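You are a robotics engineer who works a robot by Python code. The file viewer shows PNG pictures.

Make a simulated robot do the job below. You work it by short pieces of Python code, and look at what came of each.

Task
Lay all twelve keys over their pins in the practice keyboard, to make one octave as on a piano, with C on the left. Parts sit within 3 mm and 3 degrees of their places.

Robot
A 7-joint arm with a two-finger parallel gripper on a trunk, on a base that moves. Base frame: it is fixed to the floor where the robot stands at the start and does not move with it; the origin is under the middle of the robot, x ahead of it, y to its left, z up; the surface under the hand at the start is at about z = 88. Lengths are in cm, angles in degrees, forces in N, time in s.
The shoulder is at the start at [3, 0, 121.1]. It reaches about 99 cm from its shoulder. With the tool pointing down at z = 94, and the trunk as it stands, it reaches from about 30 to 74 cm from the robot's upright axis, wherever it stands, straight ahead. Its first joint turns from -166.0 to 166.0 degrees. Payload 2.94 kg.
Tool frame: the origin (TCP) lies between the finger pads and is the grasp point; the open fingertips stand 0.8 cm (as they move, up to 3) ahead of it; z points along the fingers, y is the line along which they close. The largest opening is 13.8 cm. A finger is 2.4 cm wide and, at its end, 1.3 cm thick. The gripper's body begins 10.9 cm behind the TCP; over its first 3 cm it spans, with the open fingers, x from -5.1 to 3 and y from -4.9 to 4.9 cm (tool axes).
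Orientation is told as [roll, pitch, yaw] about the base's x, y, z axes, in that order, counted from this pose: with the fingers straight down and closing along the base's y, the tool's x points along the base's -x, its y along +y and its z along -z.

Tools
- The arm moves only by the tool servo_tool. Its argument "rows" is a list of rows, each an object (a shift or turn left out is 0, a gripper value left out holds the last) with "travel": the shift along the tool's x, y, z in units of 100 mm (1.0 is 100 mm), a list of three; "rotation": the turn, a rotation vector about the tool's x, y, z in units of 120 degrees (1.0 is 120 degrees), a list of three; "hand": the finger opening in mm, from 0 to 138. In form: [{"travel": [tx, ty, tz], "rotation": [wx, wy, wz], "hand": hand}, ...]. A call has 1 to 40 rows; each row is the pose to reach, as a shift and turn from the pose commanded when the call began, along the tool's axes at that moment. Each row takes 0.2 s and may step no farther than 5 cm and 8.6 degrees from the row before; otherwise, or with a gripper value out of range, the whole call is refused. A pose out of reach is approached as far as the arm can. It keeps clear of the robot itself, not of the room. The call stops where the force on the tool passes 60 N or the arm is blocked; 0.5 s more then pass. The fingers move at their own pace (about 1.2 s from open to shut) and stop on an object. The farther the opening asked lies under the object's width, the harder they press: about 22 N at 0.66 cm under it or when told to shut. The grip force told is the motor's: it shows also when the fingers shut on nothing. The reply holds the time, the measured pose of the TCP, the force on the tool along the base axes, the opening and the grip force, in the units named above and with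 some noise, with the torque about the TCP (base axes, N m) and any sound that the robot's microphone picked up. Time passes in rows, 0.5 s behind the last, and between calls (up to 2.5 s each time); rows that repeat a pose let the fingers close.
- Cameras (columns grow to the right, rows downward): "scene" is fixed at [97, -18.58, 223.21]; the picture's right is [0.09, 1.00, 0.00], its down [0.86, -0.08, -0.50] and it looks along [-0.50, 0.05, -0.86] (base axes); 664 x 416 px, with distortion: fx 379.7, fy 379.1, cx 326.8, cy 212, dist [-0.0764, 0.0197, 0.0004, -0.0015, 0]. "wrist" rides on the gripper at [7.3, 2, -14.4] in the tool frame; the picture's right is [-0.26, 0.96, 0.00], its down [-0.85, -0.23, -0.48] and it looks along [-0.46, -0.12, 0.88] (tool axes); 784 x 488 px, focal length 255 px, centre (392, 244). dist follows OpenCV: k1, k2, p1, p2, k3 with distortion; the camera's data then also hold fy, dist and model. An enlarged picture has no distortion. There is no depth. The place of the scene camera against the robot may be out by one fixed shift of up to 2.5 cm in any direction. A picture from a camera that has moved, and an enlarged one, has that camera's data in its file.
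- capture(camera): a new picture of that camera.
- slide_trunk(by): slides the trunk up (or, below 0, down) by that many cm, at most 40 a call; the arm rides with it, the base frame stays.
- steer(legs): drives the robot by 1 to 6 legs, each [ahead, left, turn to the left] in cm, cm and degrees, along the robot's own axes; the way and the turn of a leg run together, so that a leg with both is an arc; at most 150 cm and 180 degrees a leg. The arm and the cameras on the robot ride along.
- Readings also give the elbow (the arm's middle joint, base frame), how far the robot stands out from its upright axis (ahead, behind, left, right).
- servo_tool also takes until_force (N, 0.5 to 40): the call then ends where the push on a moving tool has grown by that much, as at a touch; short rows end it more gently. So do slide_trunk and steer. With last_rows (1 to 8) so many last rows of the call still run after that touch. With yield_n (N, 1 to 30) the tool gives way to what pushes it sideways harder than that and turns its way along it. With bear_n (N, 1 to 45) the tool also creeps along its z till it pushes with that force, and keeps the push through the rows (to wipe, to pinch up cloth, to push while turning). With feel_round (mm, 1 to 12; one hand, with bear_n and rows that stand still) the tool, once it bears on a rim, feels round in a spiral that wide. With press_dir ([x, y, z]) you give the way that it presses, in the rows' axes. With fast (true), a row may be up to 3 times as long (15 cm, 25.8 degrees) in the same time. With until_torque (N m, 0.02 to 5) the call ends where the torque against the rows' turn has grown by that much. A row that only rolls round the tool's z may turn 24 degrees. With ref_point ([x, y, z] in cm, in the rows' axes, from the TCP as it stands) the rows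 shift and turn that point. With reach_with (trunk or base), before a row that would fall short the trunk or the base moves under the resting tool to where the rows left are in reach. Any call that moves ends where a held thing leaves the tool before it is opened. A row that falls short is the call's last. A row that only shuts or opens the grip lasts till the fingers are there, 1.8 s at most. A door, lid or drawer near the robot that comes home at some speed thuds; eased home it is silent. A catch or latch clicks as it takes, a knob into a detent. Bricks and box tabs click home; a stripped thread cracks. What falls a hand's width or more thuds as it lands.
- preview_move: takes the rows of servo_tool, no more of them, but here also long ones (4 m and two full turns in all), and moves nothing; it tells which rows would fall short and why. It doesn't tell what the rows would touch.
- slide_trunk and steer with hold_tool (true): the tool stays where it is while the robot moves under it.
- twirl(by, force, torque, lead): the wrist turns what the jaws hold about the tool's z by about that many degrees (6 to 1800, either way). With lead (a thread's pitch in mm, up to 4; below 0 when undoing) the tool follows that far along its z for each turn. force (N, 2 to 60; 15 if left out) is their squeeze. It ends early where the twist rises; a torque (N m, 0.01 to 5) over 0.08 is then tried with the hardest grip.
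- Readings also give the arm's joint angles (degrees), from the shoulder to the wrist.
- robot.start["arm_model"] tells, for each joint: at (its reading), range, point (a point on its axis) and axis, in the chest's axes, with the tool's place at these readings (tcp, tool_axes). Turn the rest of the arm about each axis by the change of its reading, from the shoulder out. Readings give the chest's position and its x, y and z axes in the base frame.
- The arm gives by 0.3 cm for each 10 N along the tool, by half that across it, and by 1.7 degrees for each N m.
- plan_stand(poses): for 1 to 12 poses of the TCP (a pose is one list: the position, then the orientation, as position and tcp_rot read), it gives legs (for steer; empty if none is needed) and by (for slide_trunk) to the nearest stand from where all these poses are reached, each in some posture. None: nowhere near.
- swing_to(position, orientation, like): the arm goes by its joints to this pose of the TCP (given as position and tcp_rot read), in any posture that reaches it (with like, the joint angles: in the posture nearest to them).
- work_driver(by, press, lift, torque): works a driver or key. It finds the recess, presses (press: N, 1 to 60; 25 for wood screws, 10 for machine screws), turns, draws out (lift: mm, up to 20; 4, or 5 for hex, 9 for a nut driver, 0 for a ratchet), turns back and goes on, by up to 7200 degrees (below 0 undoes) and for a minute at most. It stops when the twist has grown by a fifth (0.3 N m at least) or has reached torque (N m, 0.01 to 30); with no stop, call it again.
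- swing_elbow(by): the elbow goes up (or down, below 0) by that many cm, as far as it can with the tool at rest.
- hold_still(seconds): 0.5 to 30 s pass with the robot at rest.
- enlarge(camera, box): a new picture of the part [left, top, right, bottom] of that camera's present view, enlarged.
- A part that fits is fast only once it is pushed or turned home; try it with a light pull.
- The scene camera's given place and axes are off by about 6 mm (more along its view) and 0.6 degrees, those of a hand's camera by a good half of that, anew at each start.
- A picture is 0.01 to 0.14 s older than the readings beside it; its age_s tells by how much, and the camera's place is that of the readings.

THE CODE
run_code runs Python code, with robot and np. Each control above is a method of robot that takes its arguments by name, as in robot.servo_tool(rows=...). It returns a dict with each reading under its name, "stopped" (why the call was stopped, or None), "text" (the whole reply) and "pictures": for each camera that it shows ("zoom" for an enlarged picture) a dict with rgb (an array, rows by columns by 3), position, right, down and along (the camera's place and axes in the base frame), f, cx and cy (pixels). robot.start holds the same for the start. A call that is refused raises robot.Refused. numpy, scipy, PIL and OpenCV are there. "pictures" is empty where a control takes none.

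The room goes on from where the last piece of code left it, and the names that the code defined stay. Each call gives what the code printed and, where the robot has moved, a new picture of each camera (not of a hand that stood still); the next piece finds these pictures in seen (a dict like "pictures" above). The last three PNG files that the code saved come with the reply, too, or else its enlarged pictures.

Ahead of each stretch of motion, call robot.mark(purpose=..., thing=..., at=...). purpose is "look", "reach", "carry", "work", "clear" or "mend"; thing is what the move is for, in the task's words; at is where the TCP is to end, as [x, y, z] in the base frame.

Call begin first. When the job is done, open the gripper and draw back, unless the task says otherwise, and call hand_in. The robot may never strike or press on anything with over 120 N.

Request:
begin()

```text
The code runs in /workdir/runs/start0.
clock: 0.0
position: [43.97, 19.81, 115.66]
tcp_rot: [0.1, 0.0, 0.0]
wrist_force: [-0.6, -0.5, -0.2]
wrist_torque: [-0.02, 0.01, 0.02]
width: 13.79
grip_force: 0.0
joint angles: [-3.8, 16.2, 26.5, 100.9, -7.9, 64.6, 32.8]
elbow: [16.0, 2.5, 154.72]
trunk travel left (down, up): [-43.1, 2.3]
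robot x, y, heading: [-0.21, -0.01, -0.0]
stands out: [49.0, 28.3, 29.2, 28.3]
chest position: [0.03, 0.05, 121.12]
chest axes: [[1.0, 0.0, 0.0], [0.0, 1.0, 0.0], [0.0, 0.0, 1.0]]
at 0 s; pictures: scene, wrist
```

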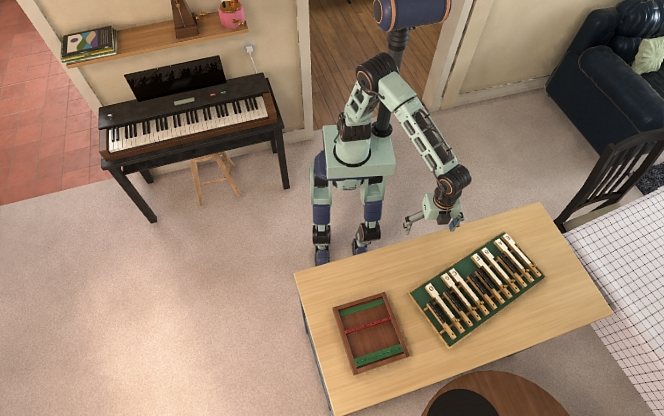

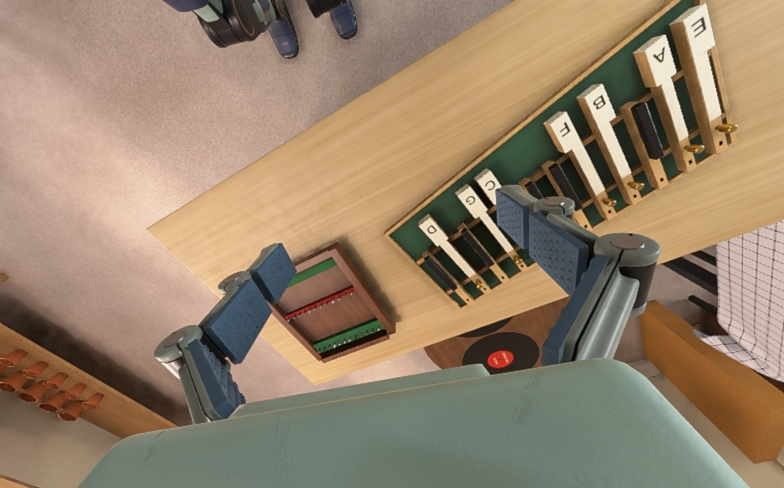

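```python
from PIL import Image
import json
print(robot.start.keys())
print(robot.start['text'])
print(robot.start['arm_model'])
for k,v in robot.start['pictures'].items():
    print(k,{a:b for a,b in v.items() if a!='rgb'})
z1=robot.enlarge(camera='scene',box=[320,280,430,385])
z2=robot.enlarge(camera='scene',box=[400,225,555,355])
for z in (z1,z2):
    p=z['pictures']['zoom'];print(p['rgb'].shape,{a:b for a,b in p.items() if a!='rgb'}); print(z['text'])
```

```text
dict_keys(['stopped', 'text', 'clock', 'position', 'tcp_rot', 'wrist_force', 'wrist_torque', 'width', 'grip_force', 'joint angles', 'elbow', 'trunk travel left (down, up)', 'robot x, y, heading', 'stands out', 'chest position', 'chest axes', 'pictures', 'arm_model'])
clock: 0.0
position: [43.97, 19.81, 115.66]
tcp_rot: [0.1, 0.0, 0.0]
wrist_force: [-0.6, -0.5, -0.2]
wrist_torque: [-0.02, 0.01, 0.02]
width: 13.79
grip_force: 0.0
joint angles: [-3.8, 16.2, 26.5, 100.9, -7.9, 64.6, 32.8]
elbow: [16.0, 2.5, 154.72]
trunk travel left (down, up): [-43.1, 2.3]
robot x, y, heading: [-0.21, -0.01, -0.0]
stands out: [49.0, 28.3, 29.2, 28.3]
chest position: [0.03, 0.05, 121.12]
chest axes: [[1.0, 0.0, 0.0], [0.0, 1.0, 0.0], [0.0, 0.0, 1.0]]
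{'at': [-3.81, 16.24, 26.5, 100.95, -7.94, 64.62, 32.82], 'range': [[-164.0, 164.0], [-84.0, 118.0], [-147.0, 147.0], [2.0, 147.0], [-164.0, 164.0], [-115.0, 115.0], [-172.0, 172.0]], 'point': [[3.0, 0.0, -14.0], [3.0, 0.0, 0.0], [6.02, 0.2, 10.37], [15.88, 2.39, 33.71], [25.86, 8.26, 31.97], [43.94, 19.91, 21.79], [43.94, 19.92, 14.79]], 'axis': [[0.0, 0.0, -1.0], [-0.0665, 0.9978, 0.0], [0.2791, 0.0186, 0.9601], [-0.4869, 0.8645, 0.1248], [0.7596, 0.4896, -0.4281], [-0.5418, 0.8405, 0.0], [0.0005, 0.0004, -1.0]], 'slides': [False, False, False, False, False, False, False], 'tcp': [43.96, 19.92, -5.41], 'tool_axes': [[-1.0, 0.0002, -0.0005], [0.0002, 1.0, 0.0004], [0.0005, 0.0004, -1.0]]}
scene {'position': array([ 97.  , -18.58, 223.21]), 'right': array([0.0911, 0.9958, 0.    ]), 'down': array([ 0.8605, -0.0787, -0.5032]), 'along': array([-0.5011,  0.0459, -0.8641]), 'f': 379.7, 'cx': 326.8, 'cy': 212.0, 'fy': 379.1, 'dist': array([-0.0764,  0.0197,  0.0004, -0.0015,  0.    ]), 'model': 'radial', 'age_s': 0.046}
wrist {'position': array([ 36.69,  21.96, 130.07]), 'right': array([2.630e-01, 9.648e-01, 5.000e-04]), 'down': array([ 0.8488, -0.2317,  0.4754]), 'along': array([ 0.4587, -0.1247, -0.8798]), 'f': 254.8, 'cx': 392.0, 'cy': 244.0, 'age_s': 0.051}
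(415, 664, 3) {'position': array([ 97.  , -18.58, 223.21]), 'right': array([0.0911, 0.9958, 0.    ]), 'down': array([ 0.8605, -0.0787, -0.5032]), 'along': array([-0.5011,  0.0459, -0.8641]), 'f': 1449.7, 'cx': 143.3, 'cy': -260.7, 'age_s': 0.046}
3.82 times; it has an f, cx and cy of its own
(415, 664, 3) {'position': array([ 97.  , -18.58, 223.21]), 'right': array([0.0911, 0.9958, 0.    ]), 'down': array([ 0.8605, -0.0787, -0.5032]), 'along': array([-0.5011,  0.0459, -0.8641]), 'f': 1161.8, 'cx': -143.6, 'cy': -40.1, 'age_s': 0.046}
3.06 times; it has an f, cx and cy of its own
at 0 s; pictures: 002_zoom.png, 003_zoom.png
```

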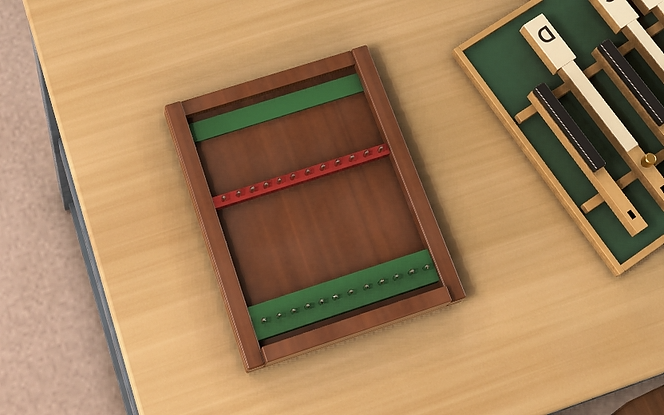

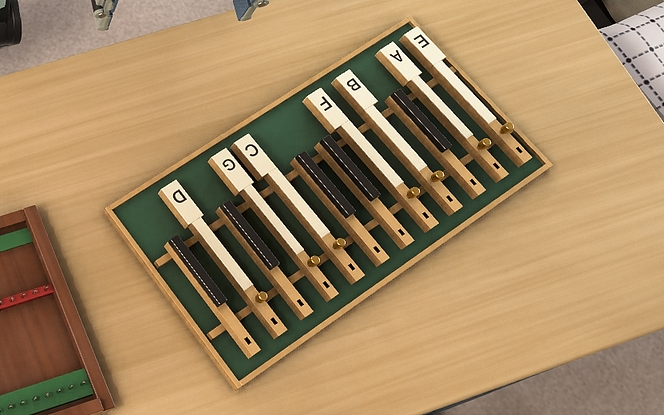

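```python
import cv2
def save(p,name,scale=2):
    im=Image.fromarray(p['rgb'] if isinstance(p,dict) else p)
    im=im.resize((int(im.width*scale),int(im.height*scale)),Image.LANCZOS); im.save(name)
def zoom(cam,box,name=None,scale=2):
    z=robot.enlarge(camera=cam,box=[float(b) for b in box]); p=z['pictures']['zoom']
    if name: save(p,name,scale)
    return p
sA=zoom('scene',[320,288,425,353],'a.png')
sB=zoom('scene',[325,318,430,383],'b.png')
sC=zoom('scene',[402,280,512,350],'c.png')
```

```text
at 0 s; pictures: a.png, b.png, c.png
```

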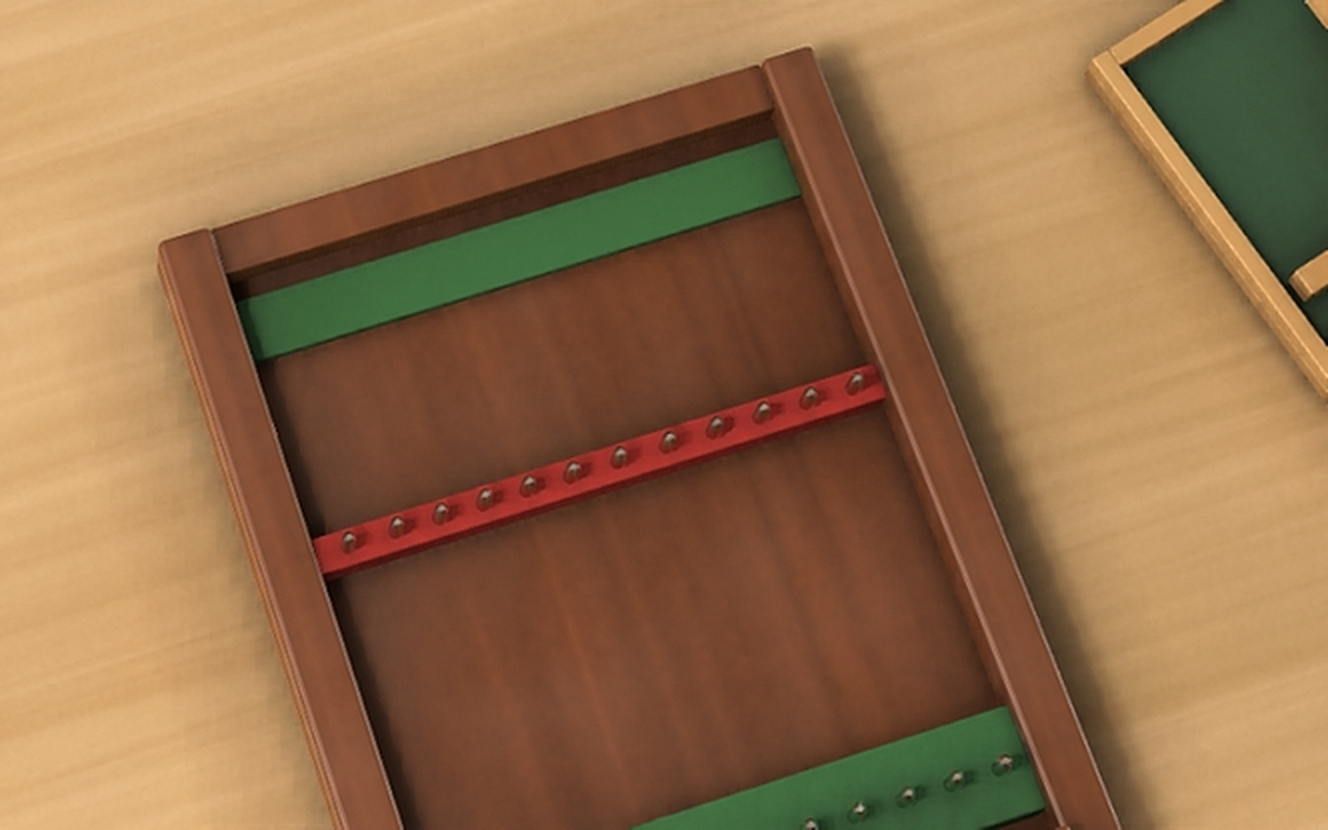

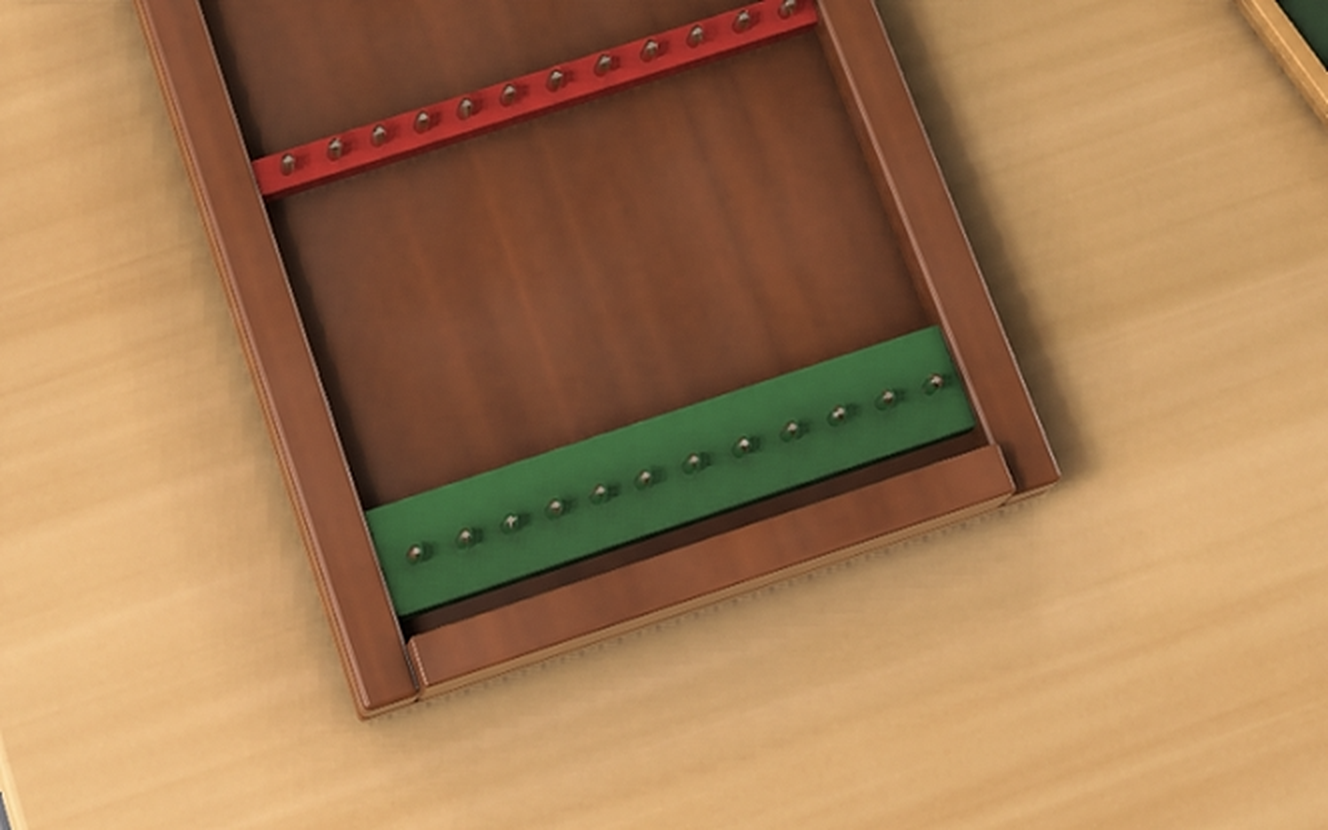

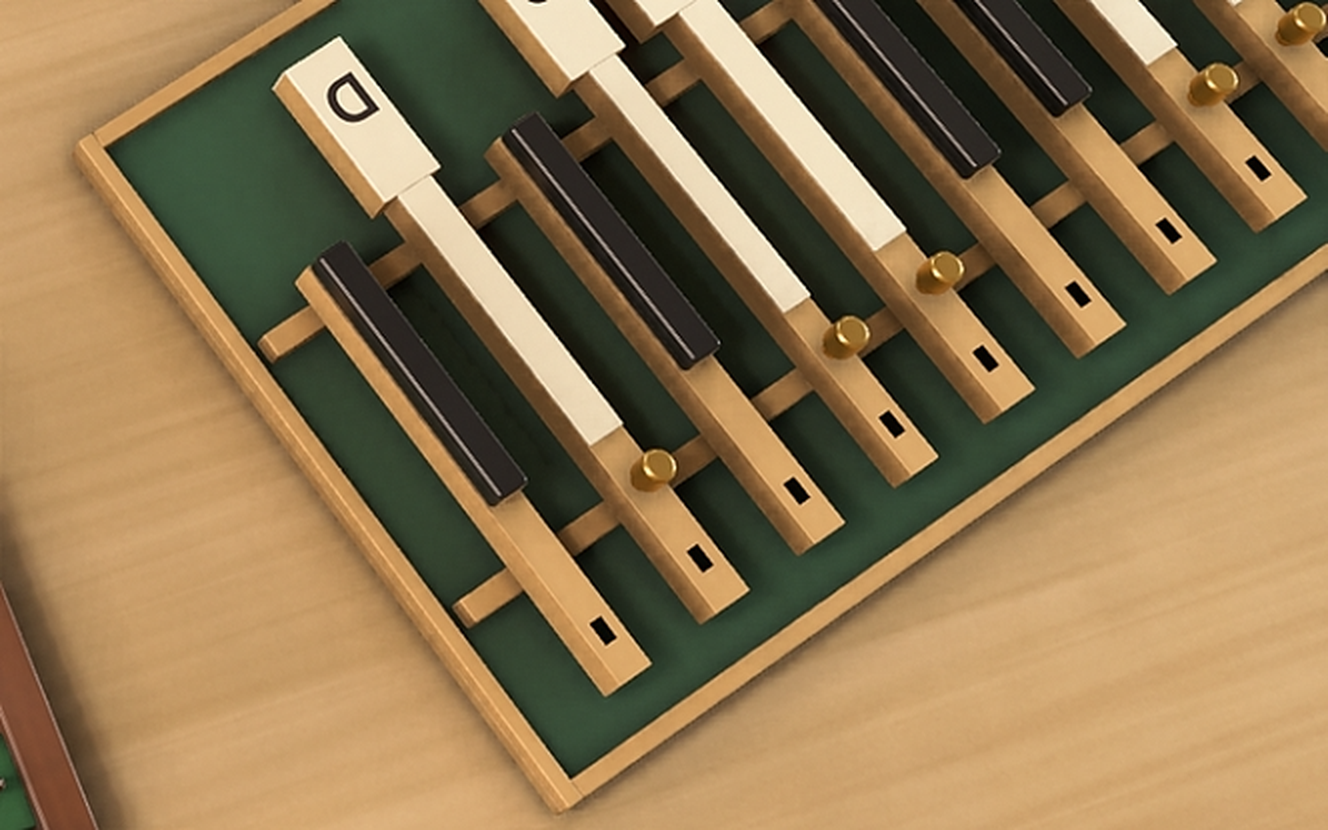

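```python
sD=zoom('scene',[450,230,560,300],'a.png')
wA=zoom('wrist',[530,0,760,230],'b.png')
wB=zoom('wrist',[250,235,420,365],'c.png')
```

```text
at 0 s; pictures: a.png, b.png, c.png
```

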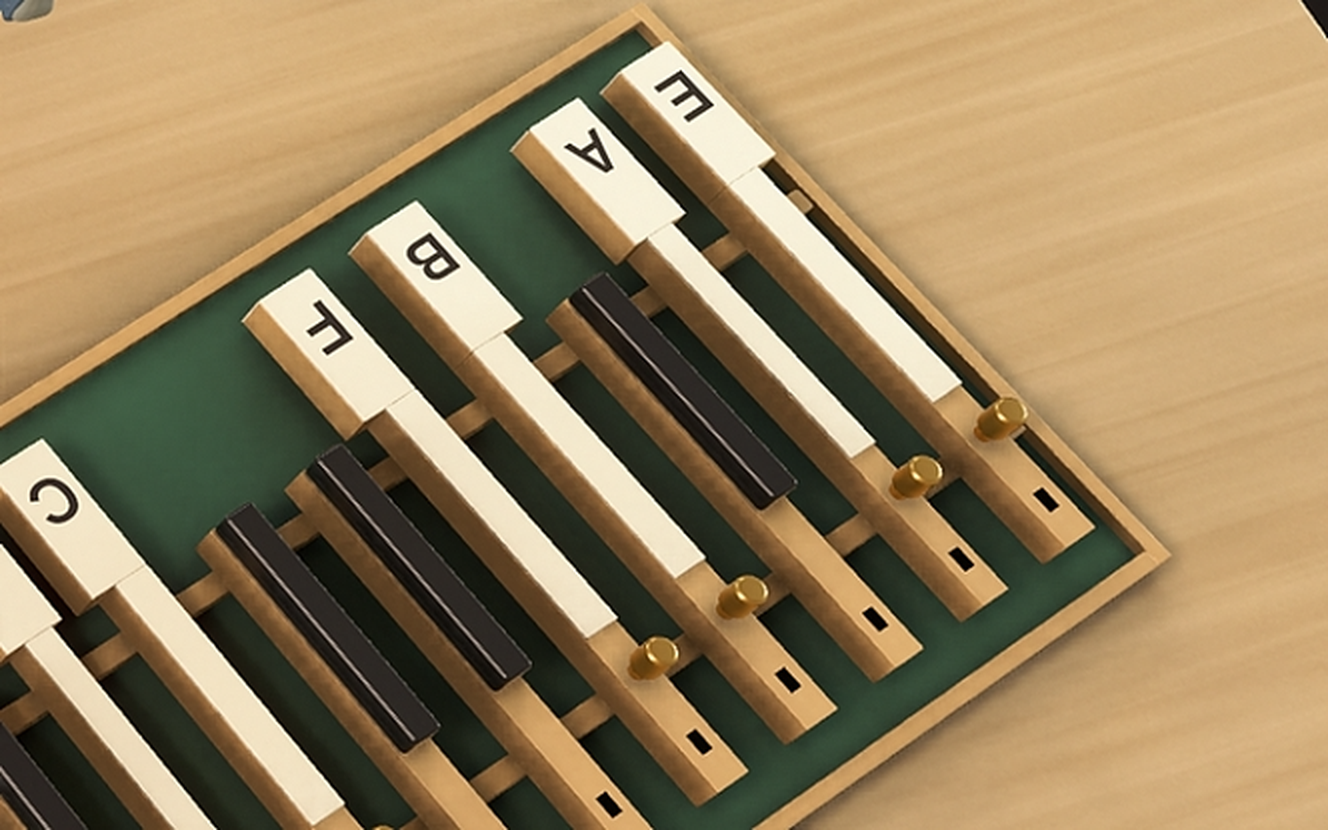

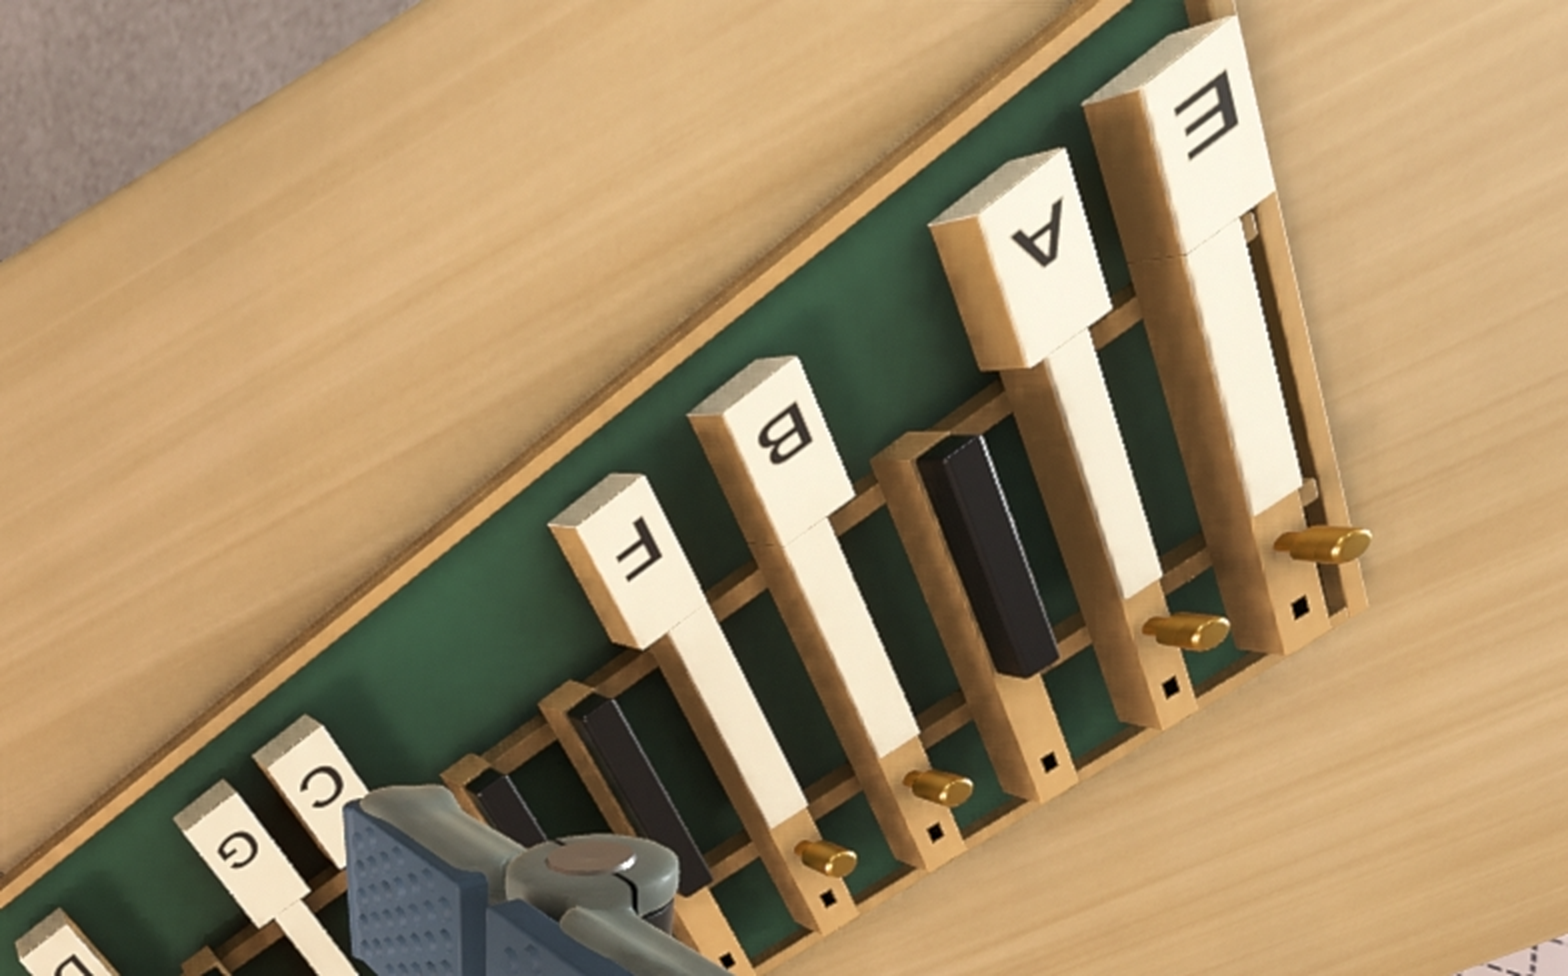

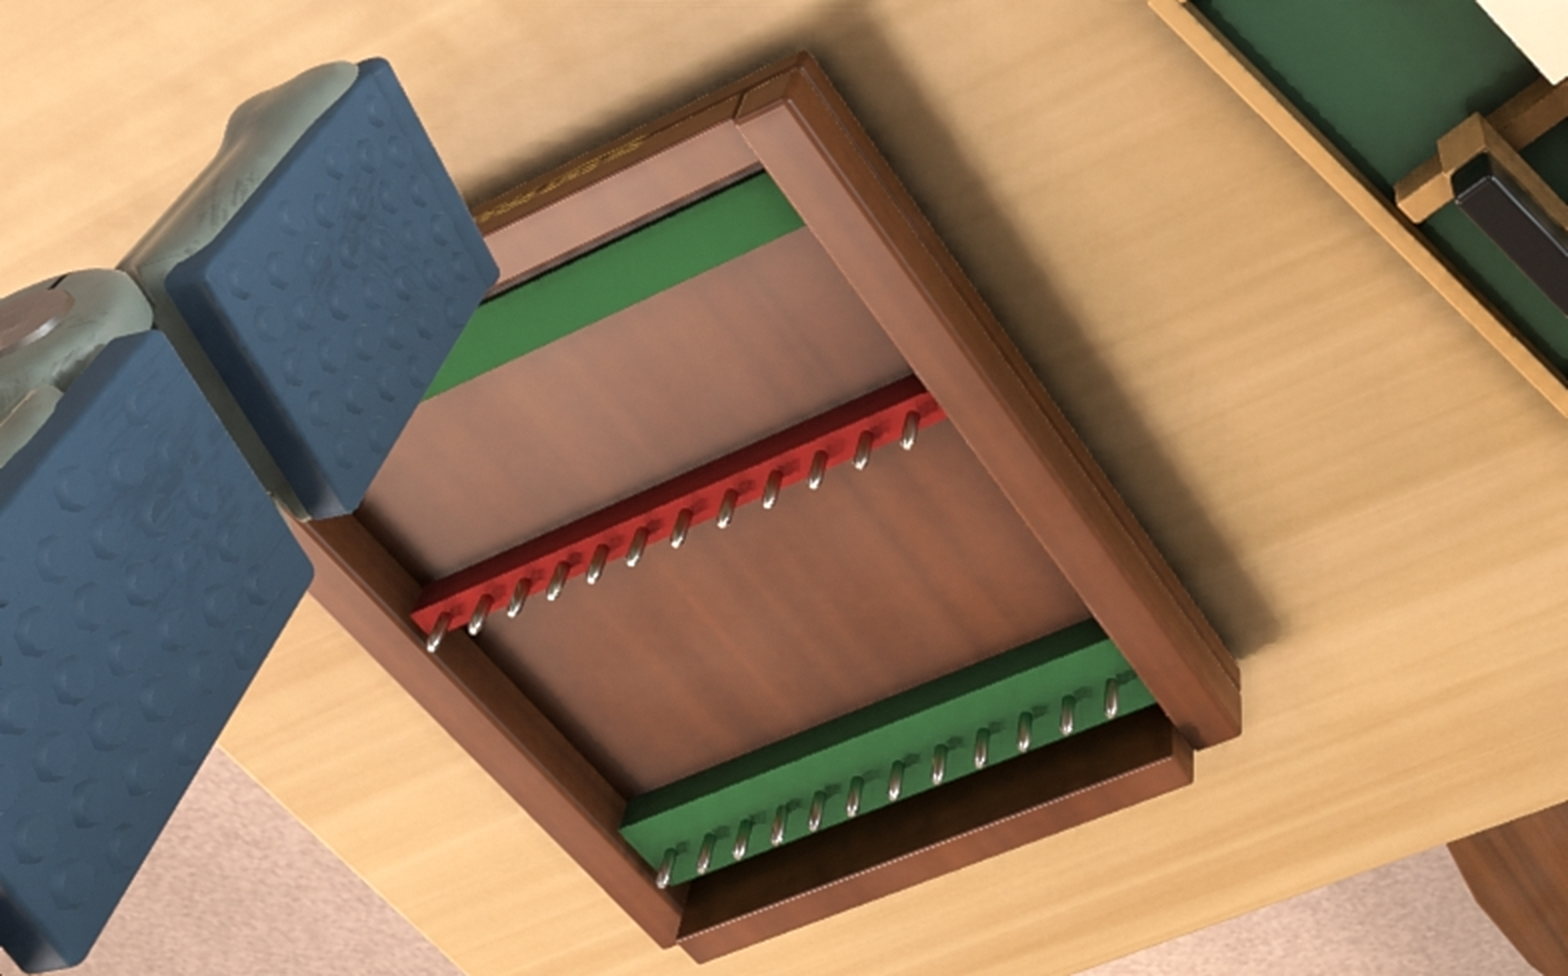

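```python
from scipy.spatial.transform import Rotation as Rot
from scipy.optimize import least_squares
np.set_printoptions(precision=3,suppress=True,linewidth=160)
def camR(p):
    R=np.array([p['right'],p['down'],p['along']]).T
    U,_,Vt=np.linalg.svd(R); return U@Vt
def ray(p,u,v):
    d=camR(p)@np.array([(u-p['cx'])/p['f'],(v-p['cy'])/p['f'],1.0]); return np.array(p['position'],float),d/np.linalg.norm(d)
def proj(p,P):
    q=(np.asarray(P,float)-p['position'])@camR(p)
    return np.stack([p['cx']+p['f']*q[...,0]/q[...,2],p['cy']+p['f']*q[...,1]/q[...,2]],-1)
def onz(p,u,v,z):
    o,d=ray(p,u,v); return o+d*(z-o[2])/d[2]
def tri(obs):
    A=np.zeros((3,3));b=np.zeros(3);rs=[]
    for p,u,v in obs:
        o,d=ray(p,u,v);M=np.eye(3)-np.outer(d,d);A+=M;b+=M@o;rs.append((o,M))
    X=np.linalg.solve(A,b); return X,[M@(X-o) for o,M in rs]
h=lambda p,u,v:(p,u/2,v/2)
T={'Eslot':[h(sD,1045,499),h(wA,1300,607)],'Aslot':[h(sD,961,558),h(wA,1171,687)],'Fslot':[h(sD,699,741),h(wA,828,898)],
'Eknob':[h(sD,1011,411),h(wA,1355,543)],'Fknob':[h(sD,659,653),h(wA,843,861)],
'Efront':[h(sD,669,40),h(wA,1236,16)],'Ffront':[h(sD,310,268),h(wA,643,475)],'Ffrontbot':[h(sD,243,319),h(wA,549,523)],
'pinB_C':[h(sA,857,380),h(wB,907,445)],'pinB_B':[h(sA,349,539),h(wB,431,650)],
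'pinG_C':[h(sB,936,381),h(wB,1111,716)],'pinG_B':[h(sB,415,552),h(wB,663,886)],
'cheekfront':[h(sA,811,47),h(wB,792,98)],'cheekback':[h(sB,1058,475),h(wB,1240,733)]}
for k,o in T.items():
    X,r=tri(o);print(k,X,r[0])
```

```text
Eslot [53.653 65.739 91.051] [-0.178  0.27   0.23 ]
Aslot [55.385 62.282 91.049] [-0.152  0.274  0.214]
Fslot [60.582 51.838 91.013] [-0.077  0.278  0.169]
Eknob [51.21  64.621 92.916] [-0.204  0.284  0.252]
Fknob [58.142 50.717 92.752] [-0.103  0.351  0.216]
Efront [36.377 58.971 91.277] [-0.198  0.231  0.226]
Ffront [43.616 44.373 90.911] [-0.049  0.261  0.143]
Ffrontbot [44.579 42.373 89.199] [-0.023  0.248  0.121]
pinB_C [65.21   5.973 91.592] [0.074 0.121 0.005]
pinB_B [68.289 -8.716 91.891] [ 0.069  0.082 -0.009]
pinG_C [75.681  8.23  91.71 ] [0.083 0.176 0.022]
pinG_B [78.757 -6.48  91.842] [ 0.102  0.153 -0.   ]
cheekfront [55.341  6.473 90.645] [ 0.082  0.112 -0.005]
cheekback [78.23  11.268 90.798] [0.08  0.196 0.032]
at 0 s; pictures: none, as the robot has not moved
```

```python
sc=robot.start['pictures']['scene']
def und(u,v):
    K=np.array([[sc['f'],0,sc['cx']],[0,sc['fy'],sc['cy']],[0,0,1]])
    x=cv2.undistortPoints(np.array([[[u,v]]],float),K,sc['dist'])[0,0]
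    return sc['cx']+sc['f']*x[0],sc['cy']+sc['f']*x[1]
for uv in [(294,272),(540,202),(613,313),(335,415)]:
    print(onz(sc,*und(*uv),88))
for uv in [(321,265),(358,254)]: print('feet',onz(sc,*und(*uv),2))
for uv in [(328,178),(394,168)]: print('hip',onz(sc,*und(*uv),100))
w0=robot.start['pictures']['wrist']
print(onz(w0,147,229,88),onz(w0,515,0,88))
print('feet',onz(w0,290,57,2),onz(w0,348,38,2))
print('D knob',onz(sC,659/2,466/2,92.7),'black1',onz(sC,420/2,370/2,92))
print(robot.plan_stand(poses=[[51,64.6,94,0,0,116],[51,64.6,104,0,0,116],[76,-7,94,0,0,102],[76,-7,104,0,0,102],[63,27,94,0,0,26]]))
p=zoom('scene',[270,100,480,290],'a.png')
p=zoom('scene',[270,250,400,416],'b.png',1.5)
```

```text
[ 43.638 -26.138  88.   ]
[21.955 80.314 88.   ]
[71.571 90.71  88.   ]
[ 93.603 -15.582  88.   ]
feet [  6.57  -13.928   2.   ]
feet [ 1.266 10.064  2.   ]
hip [ 10.032 -10.14  100.   ]
hip [  7.48   16.919 100.   ]
[ 43.908 -26.153  88.   ] [29.533 39.702 88.   ]
feet [  8.604 -13.564   2.   ] [ 9.044 11.427  2.   ]
D knob [68.532 29.426 92.7  ] black1 [64.851 23.153 92.   ]
{'stopped': None, 'text': 'legs: None\nby: None', 'legs': None, 'by': None, 'pictures': {}}
at 0 s; pictures: scene, wrist, a.png, b.png
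```

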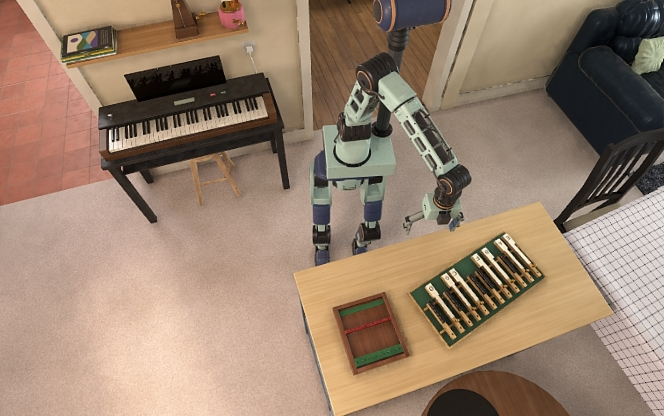

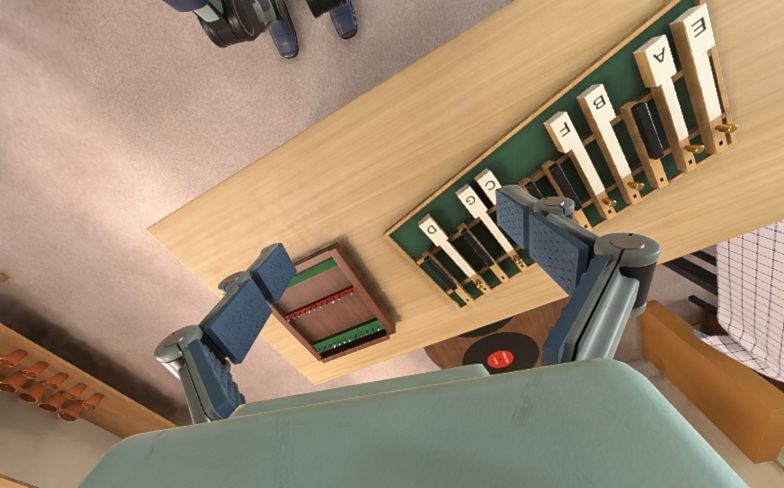

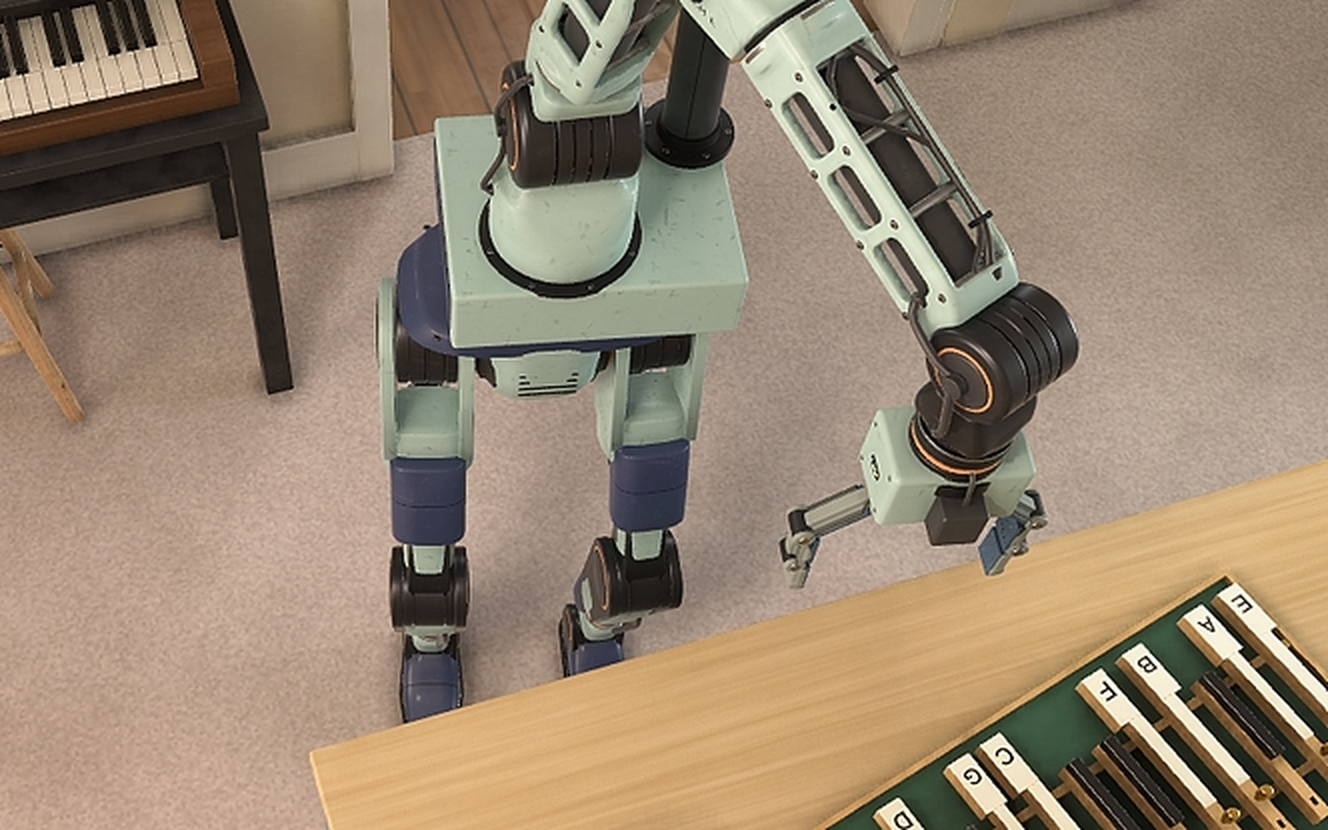

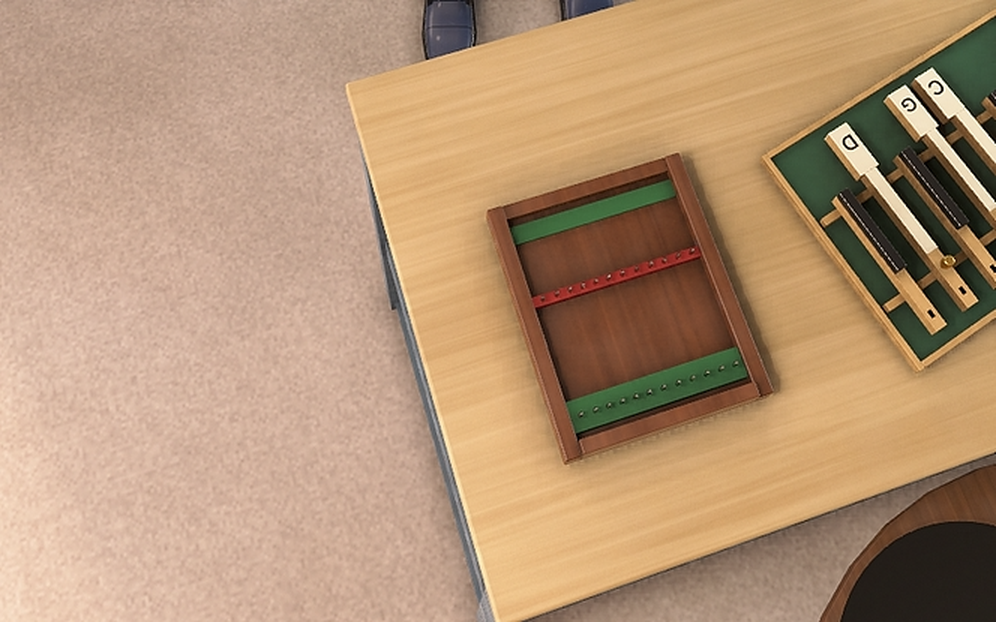

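```python
for poses in ([[51,64.6,95,0,0,116]],[[76,-7,95,0,0,102]],[[51,64.6,95,0,0,116],[76,-7,95,0,0,102]],[[51,64.6,95,0,0,26],[76,-7,95,0,0,12]],[[51,64.6,95,0,0,-64],[76,-7,95,0,0,-78]],[[51,64.6,95,0,0,116],[74,2,95,0,0,102]],[[58,50.6,95,0,0,116],[76,-7,95,0,0,102]],[[80,10,95,0,0,12]],[[85,10,95,0,0,12]],[[90,10,95,0,0,12]]):
    print(poses,robot.plan_stand(poses=poses)['text'].replace('\n',' '))
AM=robot.start['arm_model']
def fk(q):
    M=np.eye(4)
    pts=[]
    for i in range(7):
        a=np.array(AM['axis'][i]);a/=np.linalg.norm(a);p0=np.array(AM['point'][i])
        pts.append((M@np.r_[p0,1])[:3])
        R=Rot.from_rotvec(a*np.radians(q[i]-AM['at'][i])).as_matrix()
        Ti=np.eye(4);Ti[:3,:3]=R;Ti[:3,3]=p0-R@p0;M=M@Ti
    return (M@np.r_[AM['tcp'],1])[:3],M[:3,:3]@np.array(AM['tool_axes']).T,pts
for q4 in (2,10,20,30,40,50,60,80):
    _,_,pts=fk([0,0,0,q4,0,0,0]);print(q4,np.linalg.norm(pts[5]-pts[1]))
```

```text
[[51, 64.6, 95, 0, 0, 116]] legs: [[0.0, 37.5, 0.0]] by: 0.0
[[76, -7, 95, 0, 0, 102]] legs: [[15.0, -30.0, 0.0]] by: 0.0
[[51, 64.6, 95, 0, 0, 116], [76, -7, 95, 0, 0, 102]] legs: None by: None
[[51, 64.6, 95, 0, 0, 26], [76, -7, 95, 0, 0, 12]] legs: None by: None
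[[51, 64.6, 95, 0, 0, -64], [76, -7, 95, 0, 0, -78]] legs: None by: None
[[51, 64.6, 95, 0, 0, 116], [74, 2, 95, 0, 0, 102]] legs: None by: None
[[58, 50.6, 95, 0, 0, 116], [76, -7, 95, 0, 0, 102]] legs: None by: None
[[80, 10, 95, 0, 0, 12]] legs: [[97.5, -45.0, 0.0]] by: 0.0
[[85, 10, 95, 0, 0, 12]] legs: [[97.5, -45.0, 0.0]] by: 0.0
[[90, 10, 95, 0, 0, 12]] legs: [[97.5, -45.0, 0.0]] by: 0.0
2 71.10776035322628
10 71.32562525098344
20 71.10943043215285
30 70.35215857086105
40 69.05957652869279
50 67.24152809098446
60 64.91185965086711
80 58.79240607517889
at 0 s; pictures: scene, wrist
```

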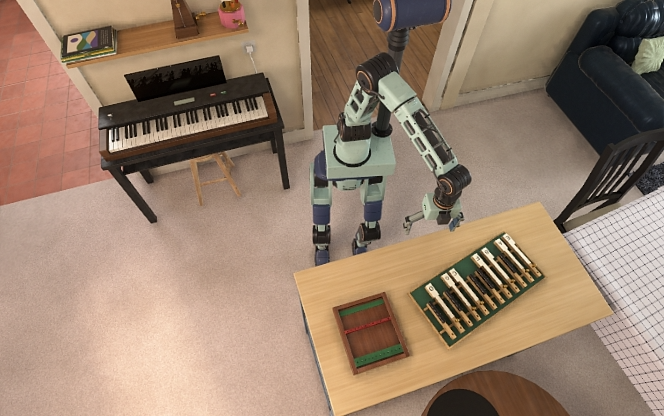

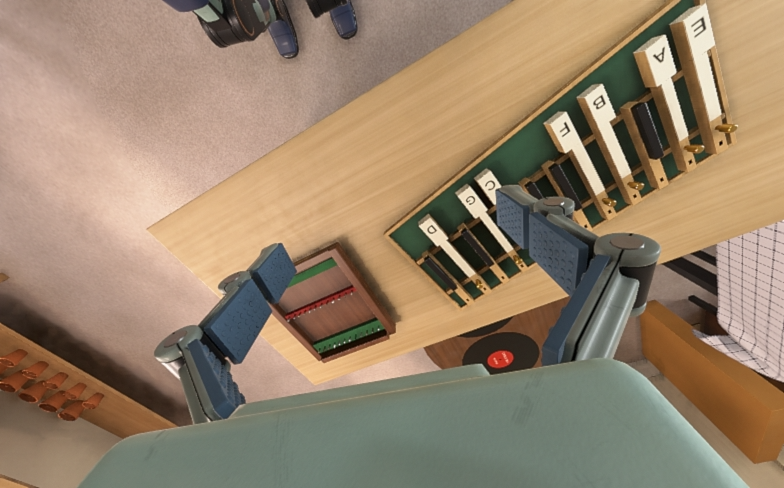

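```python
import time,pickle
def tiles(cam,box,k=6):
    W,H=(784,488) if cam=='wrist' else (664,416)
    tw,th=W/k,H/k
    nx=max(1,int(np.ceil((box[2]-box[0]-tw)/(tw*0.9)))+1); ny=max(1,int(np.ceil((box[3]-box[1]-th)/(th*0.9)))+1)
    xs=np.linspace(box[0],box[2]-tw,nx) if nx>1 else [(box[0]+box[2]-tw)/2]
    ys=np.linspace(box[1],box[3]-th,ny) if ny>1 else [(box[1]+box[3]-th)/2]
    out=[]
    for y in ys:
        for x in xs:
            x=min(max(x,0),W-tw);y=min(max(y,0),H-th)
            out.append(zoom(cam,[x,y,x+tw,y+th]))
    return out
def stitch(ts):
    f=np.median([t['f'] for t in ts])
    lo=np.min([[-t['cx']/t['f'],-t['cy']/t['f']] for t in ts],0)*f
    hi=np.max([[(t['rgb'].shape[1]-t['cx'])/t['f'],(t['rgb'].shape[0]-t['cy'])/t['f']] for t in ts],0)*f
    cx,cy=-lo; W,H=np.ceil(hi-lo).astype(int)
    acc=np.zeros((H,W,3),np.float32);wt=np.zeros((H,W),np.float32)
    for t in ts:
        s=f/t['f']; M=np.array([[s,0,cx-0.5+s*(0.5-t['cx'])],[0,s,cy-0.5+s*(0.5-t['cy'])]])
        hh,ww=t['rgb'].shape[:2]
        w=np.outer(np.minimum(np.minimum(np.arange(hh),np.arange(hh)[::-1]),30),np.minimum(np.minimum(np.arange(ww),np.arange(ww)[::-1]),30)).astype(np.float32)
        w2=cv2.warpAffine(w,M,(W,H))
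        acc+=cv2.warpAffine(t['rgb'].astype(np.float32),M,(W,H),flags=cv2.INTER_CUBIC,borderMode=cv2.BORDER_REPLICATE)*w2[...,None];wt+=w2
    p={k:np.mean([t[k] for t in ts],0) for k in ('position','right','down','along')}
    p.update(f=f,cx=cx,cy=cy,rgb=np.clip(acc/np.maximum(wt,1e-6)[...,None],0,255).astype(np.uint8))
    return p
t0=time.time()
ts=tiles('scene',[325,285,415,380]); SK=stitch(ts)
print(len(ts),time.time()-t0,[t['f'] for t in ts])
ts=tiles('scene',[402,226,552,354]); ST=stitch(ts)
print(len(ts),time.time()-t0)
ts=tiles('wrist',[262,235,402,368]); W0K=stitch(ts)
print(len(ts),time.time()-t0,[t['position'] for t in ts],[t['along'] for t in ts])
save(SK,'a.png',1.5);save(ST,'b.png',1.5);save(W0K,'c.png',1.5)
```

```text
2 1.938814401626587 [2203.3, 2179.1]
4 5.17975640296936
4 8.844755411148071 [array([ 36.69,  21.96, 130.07]), array([ 36.69,  21.96, 130.07]), array([ 36.69,  21.96, 130.07]), array([ 36.69,  21.96, 130.07])] [array([ 0.459, -0.125, -0.88 ]), array([ 0.459, -0.125, -0.88 ]), array([ 0.459, -0.125, -0.88 ]), array([ 0.459, -0.125, -0.88 ])]
at 0 s; pictures: a.png, b.png, c.png
```

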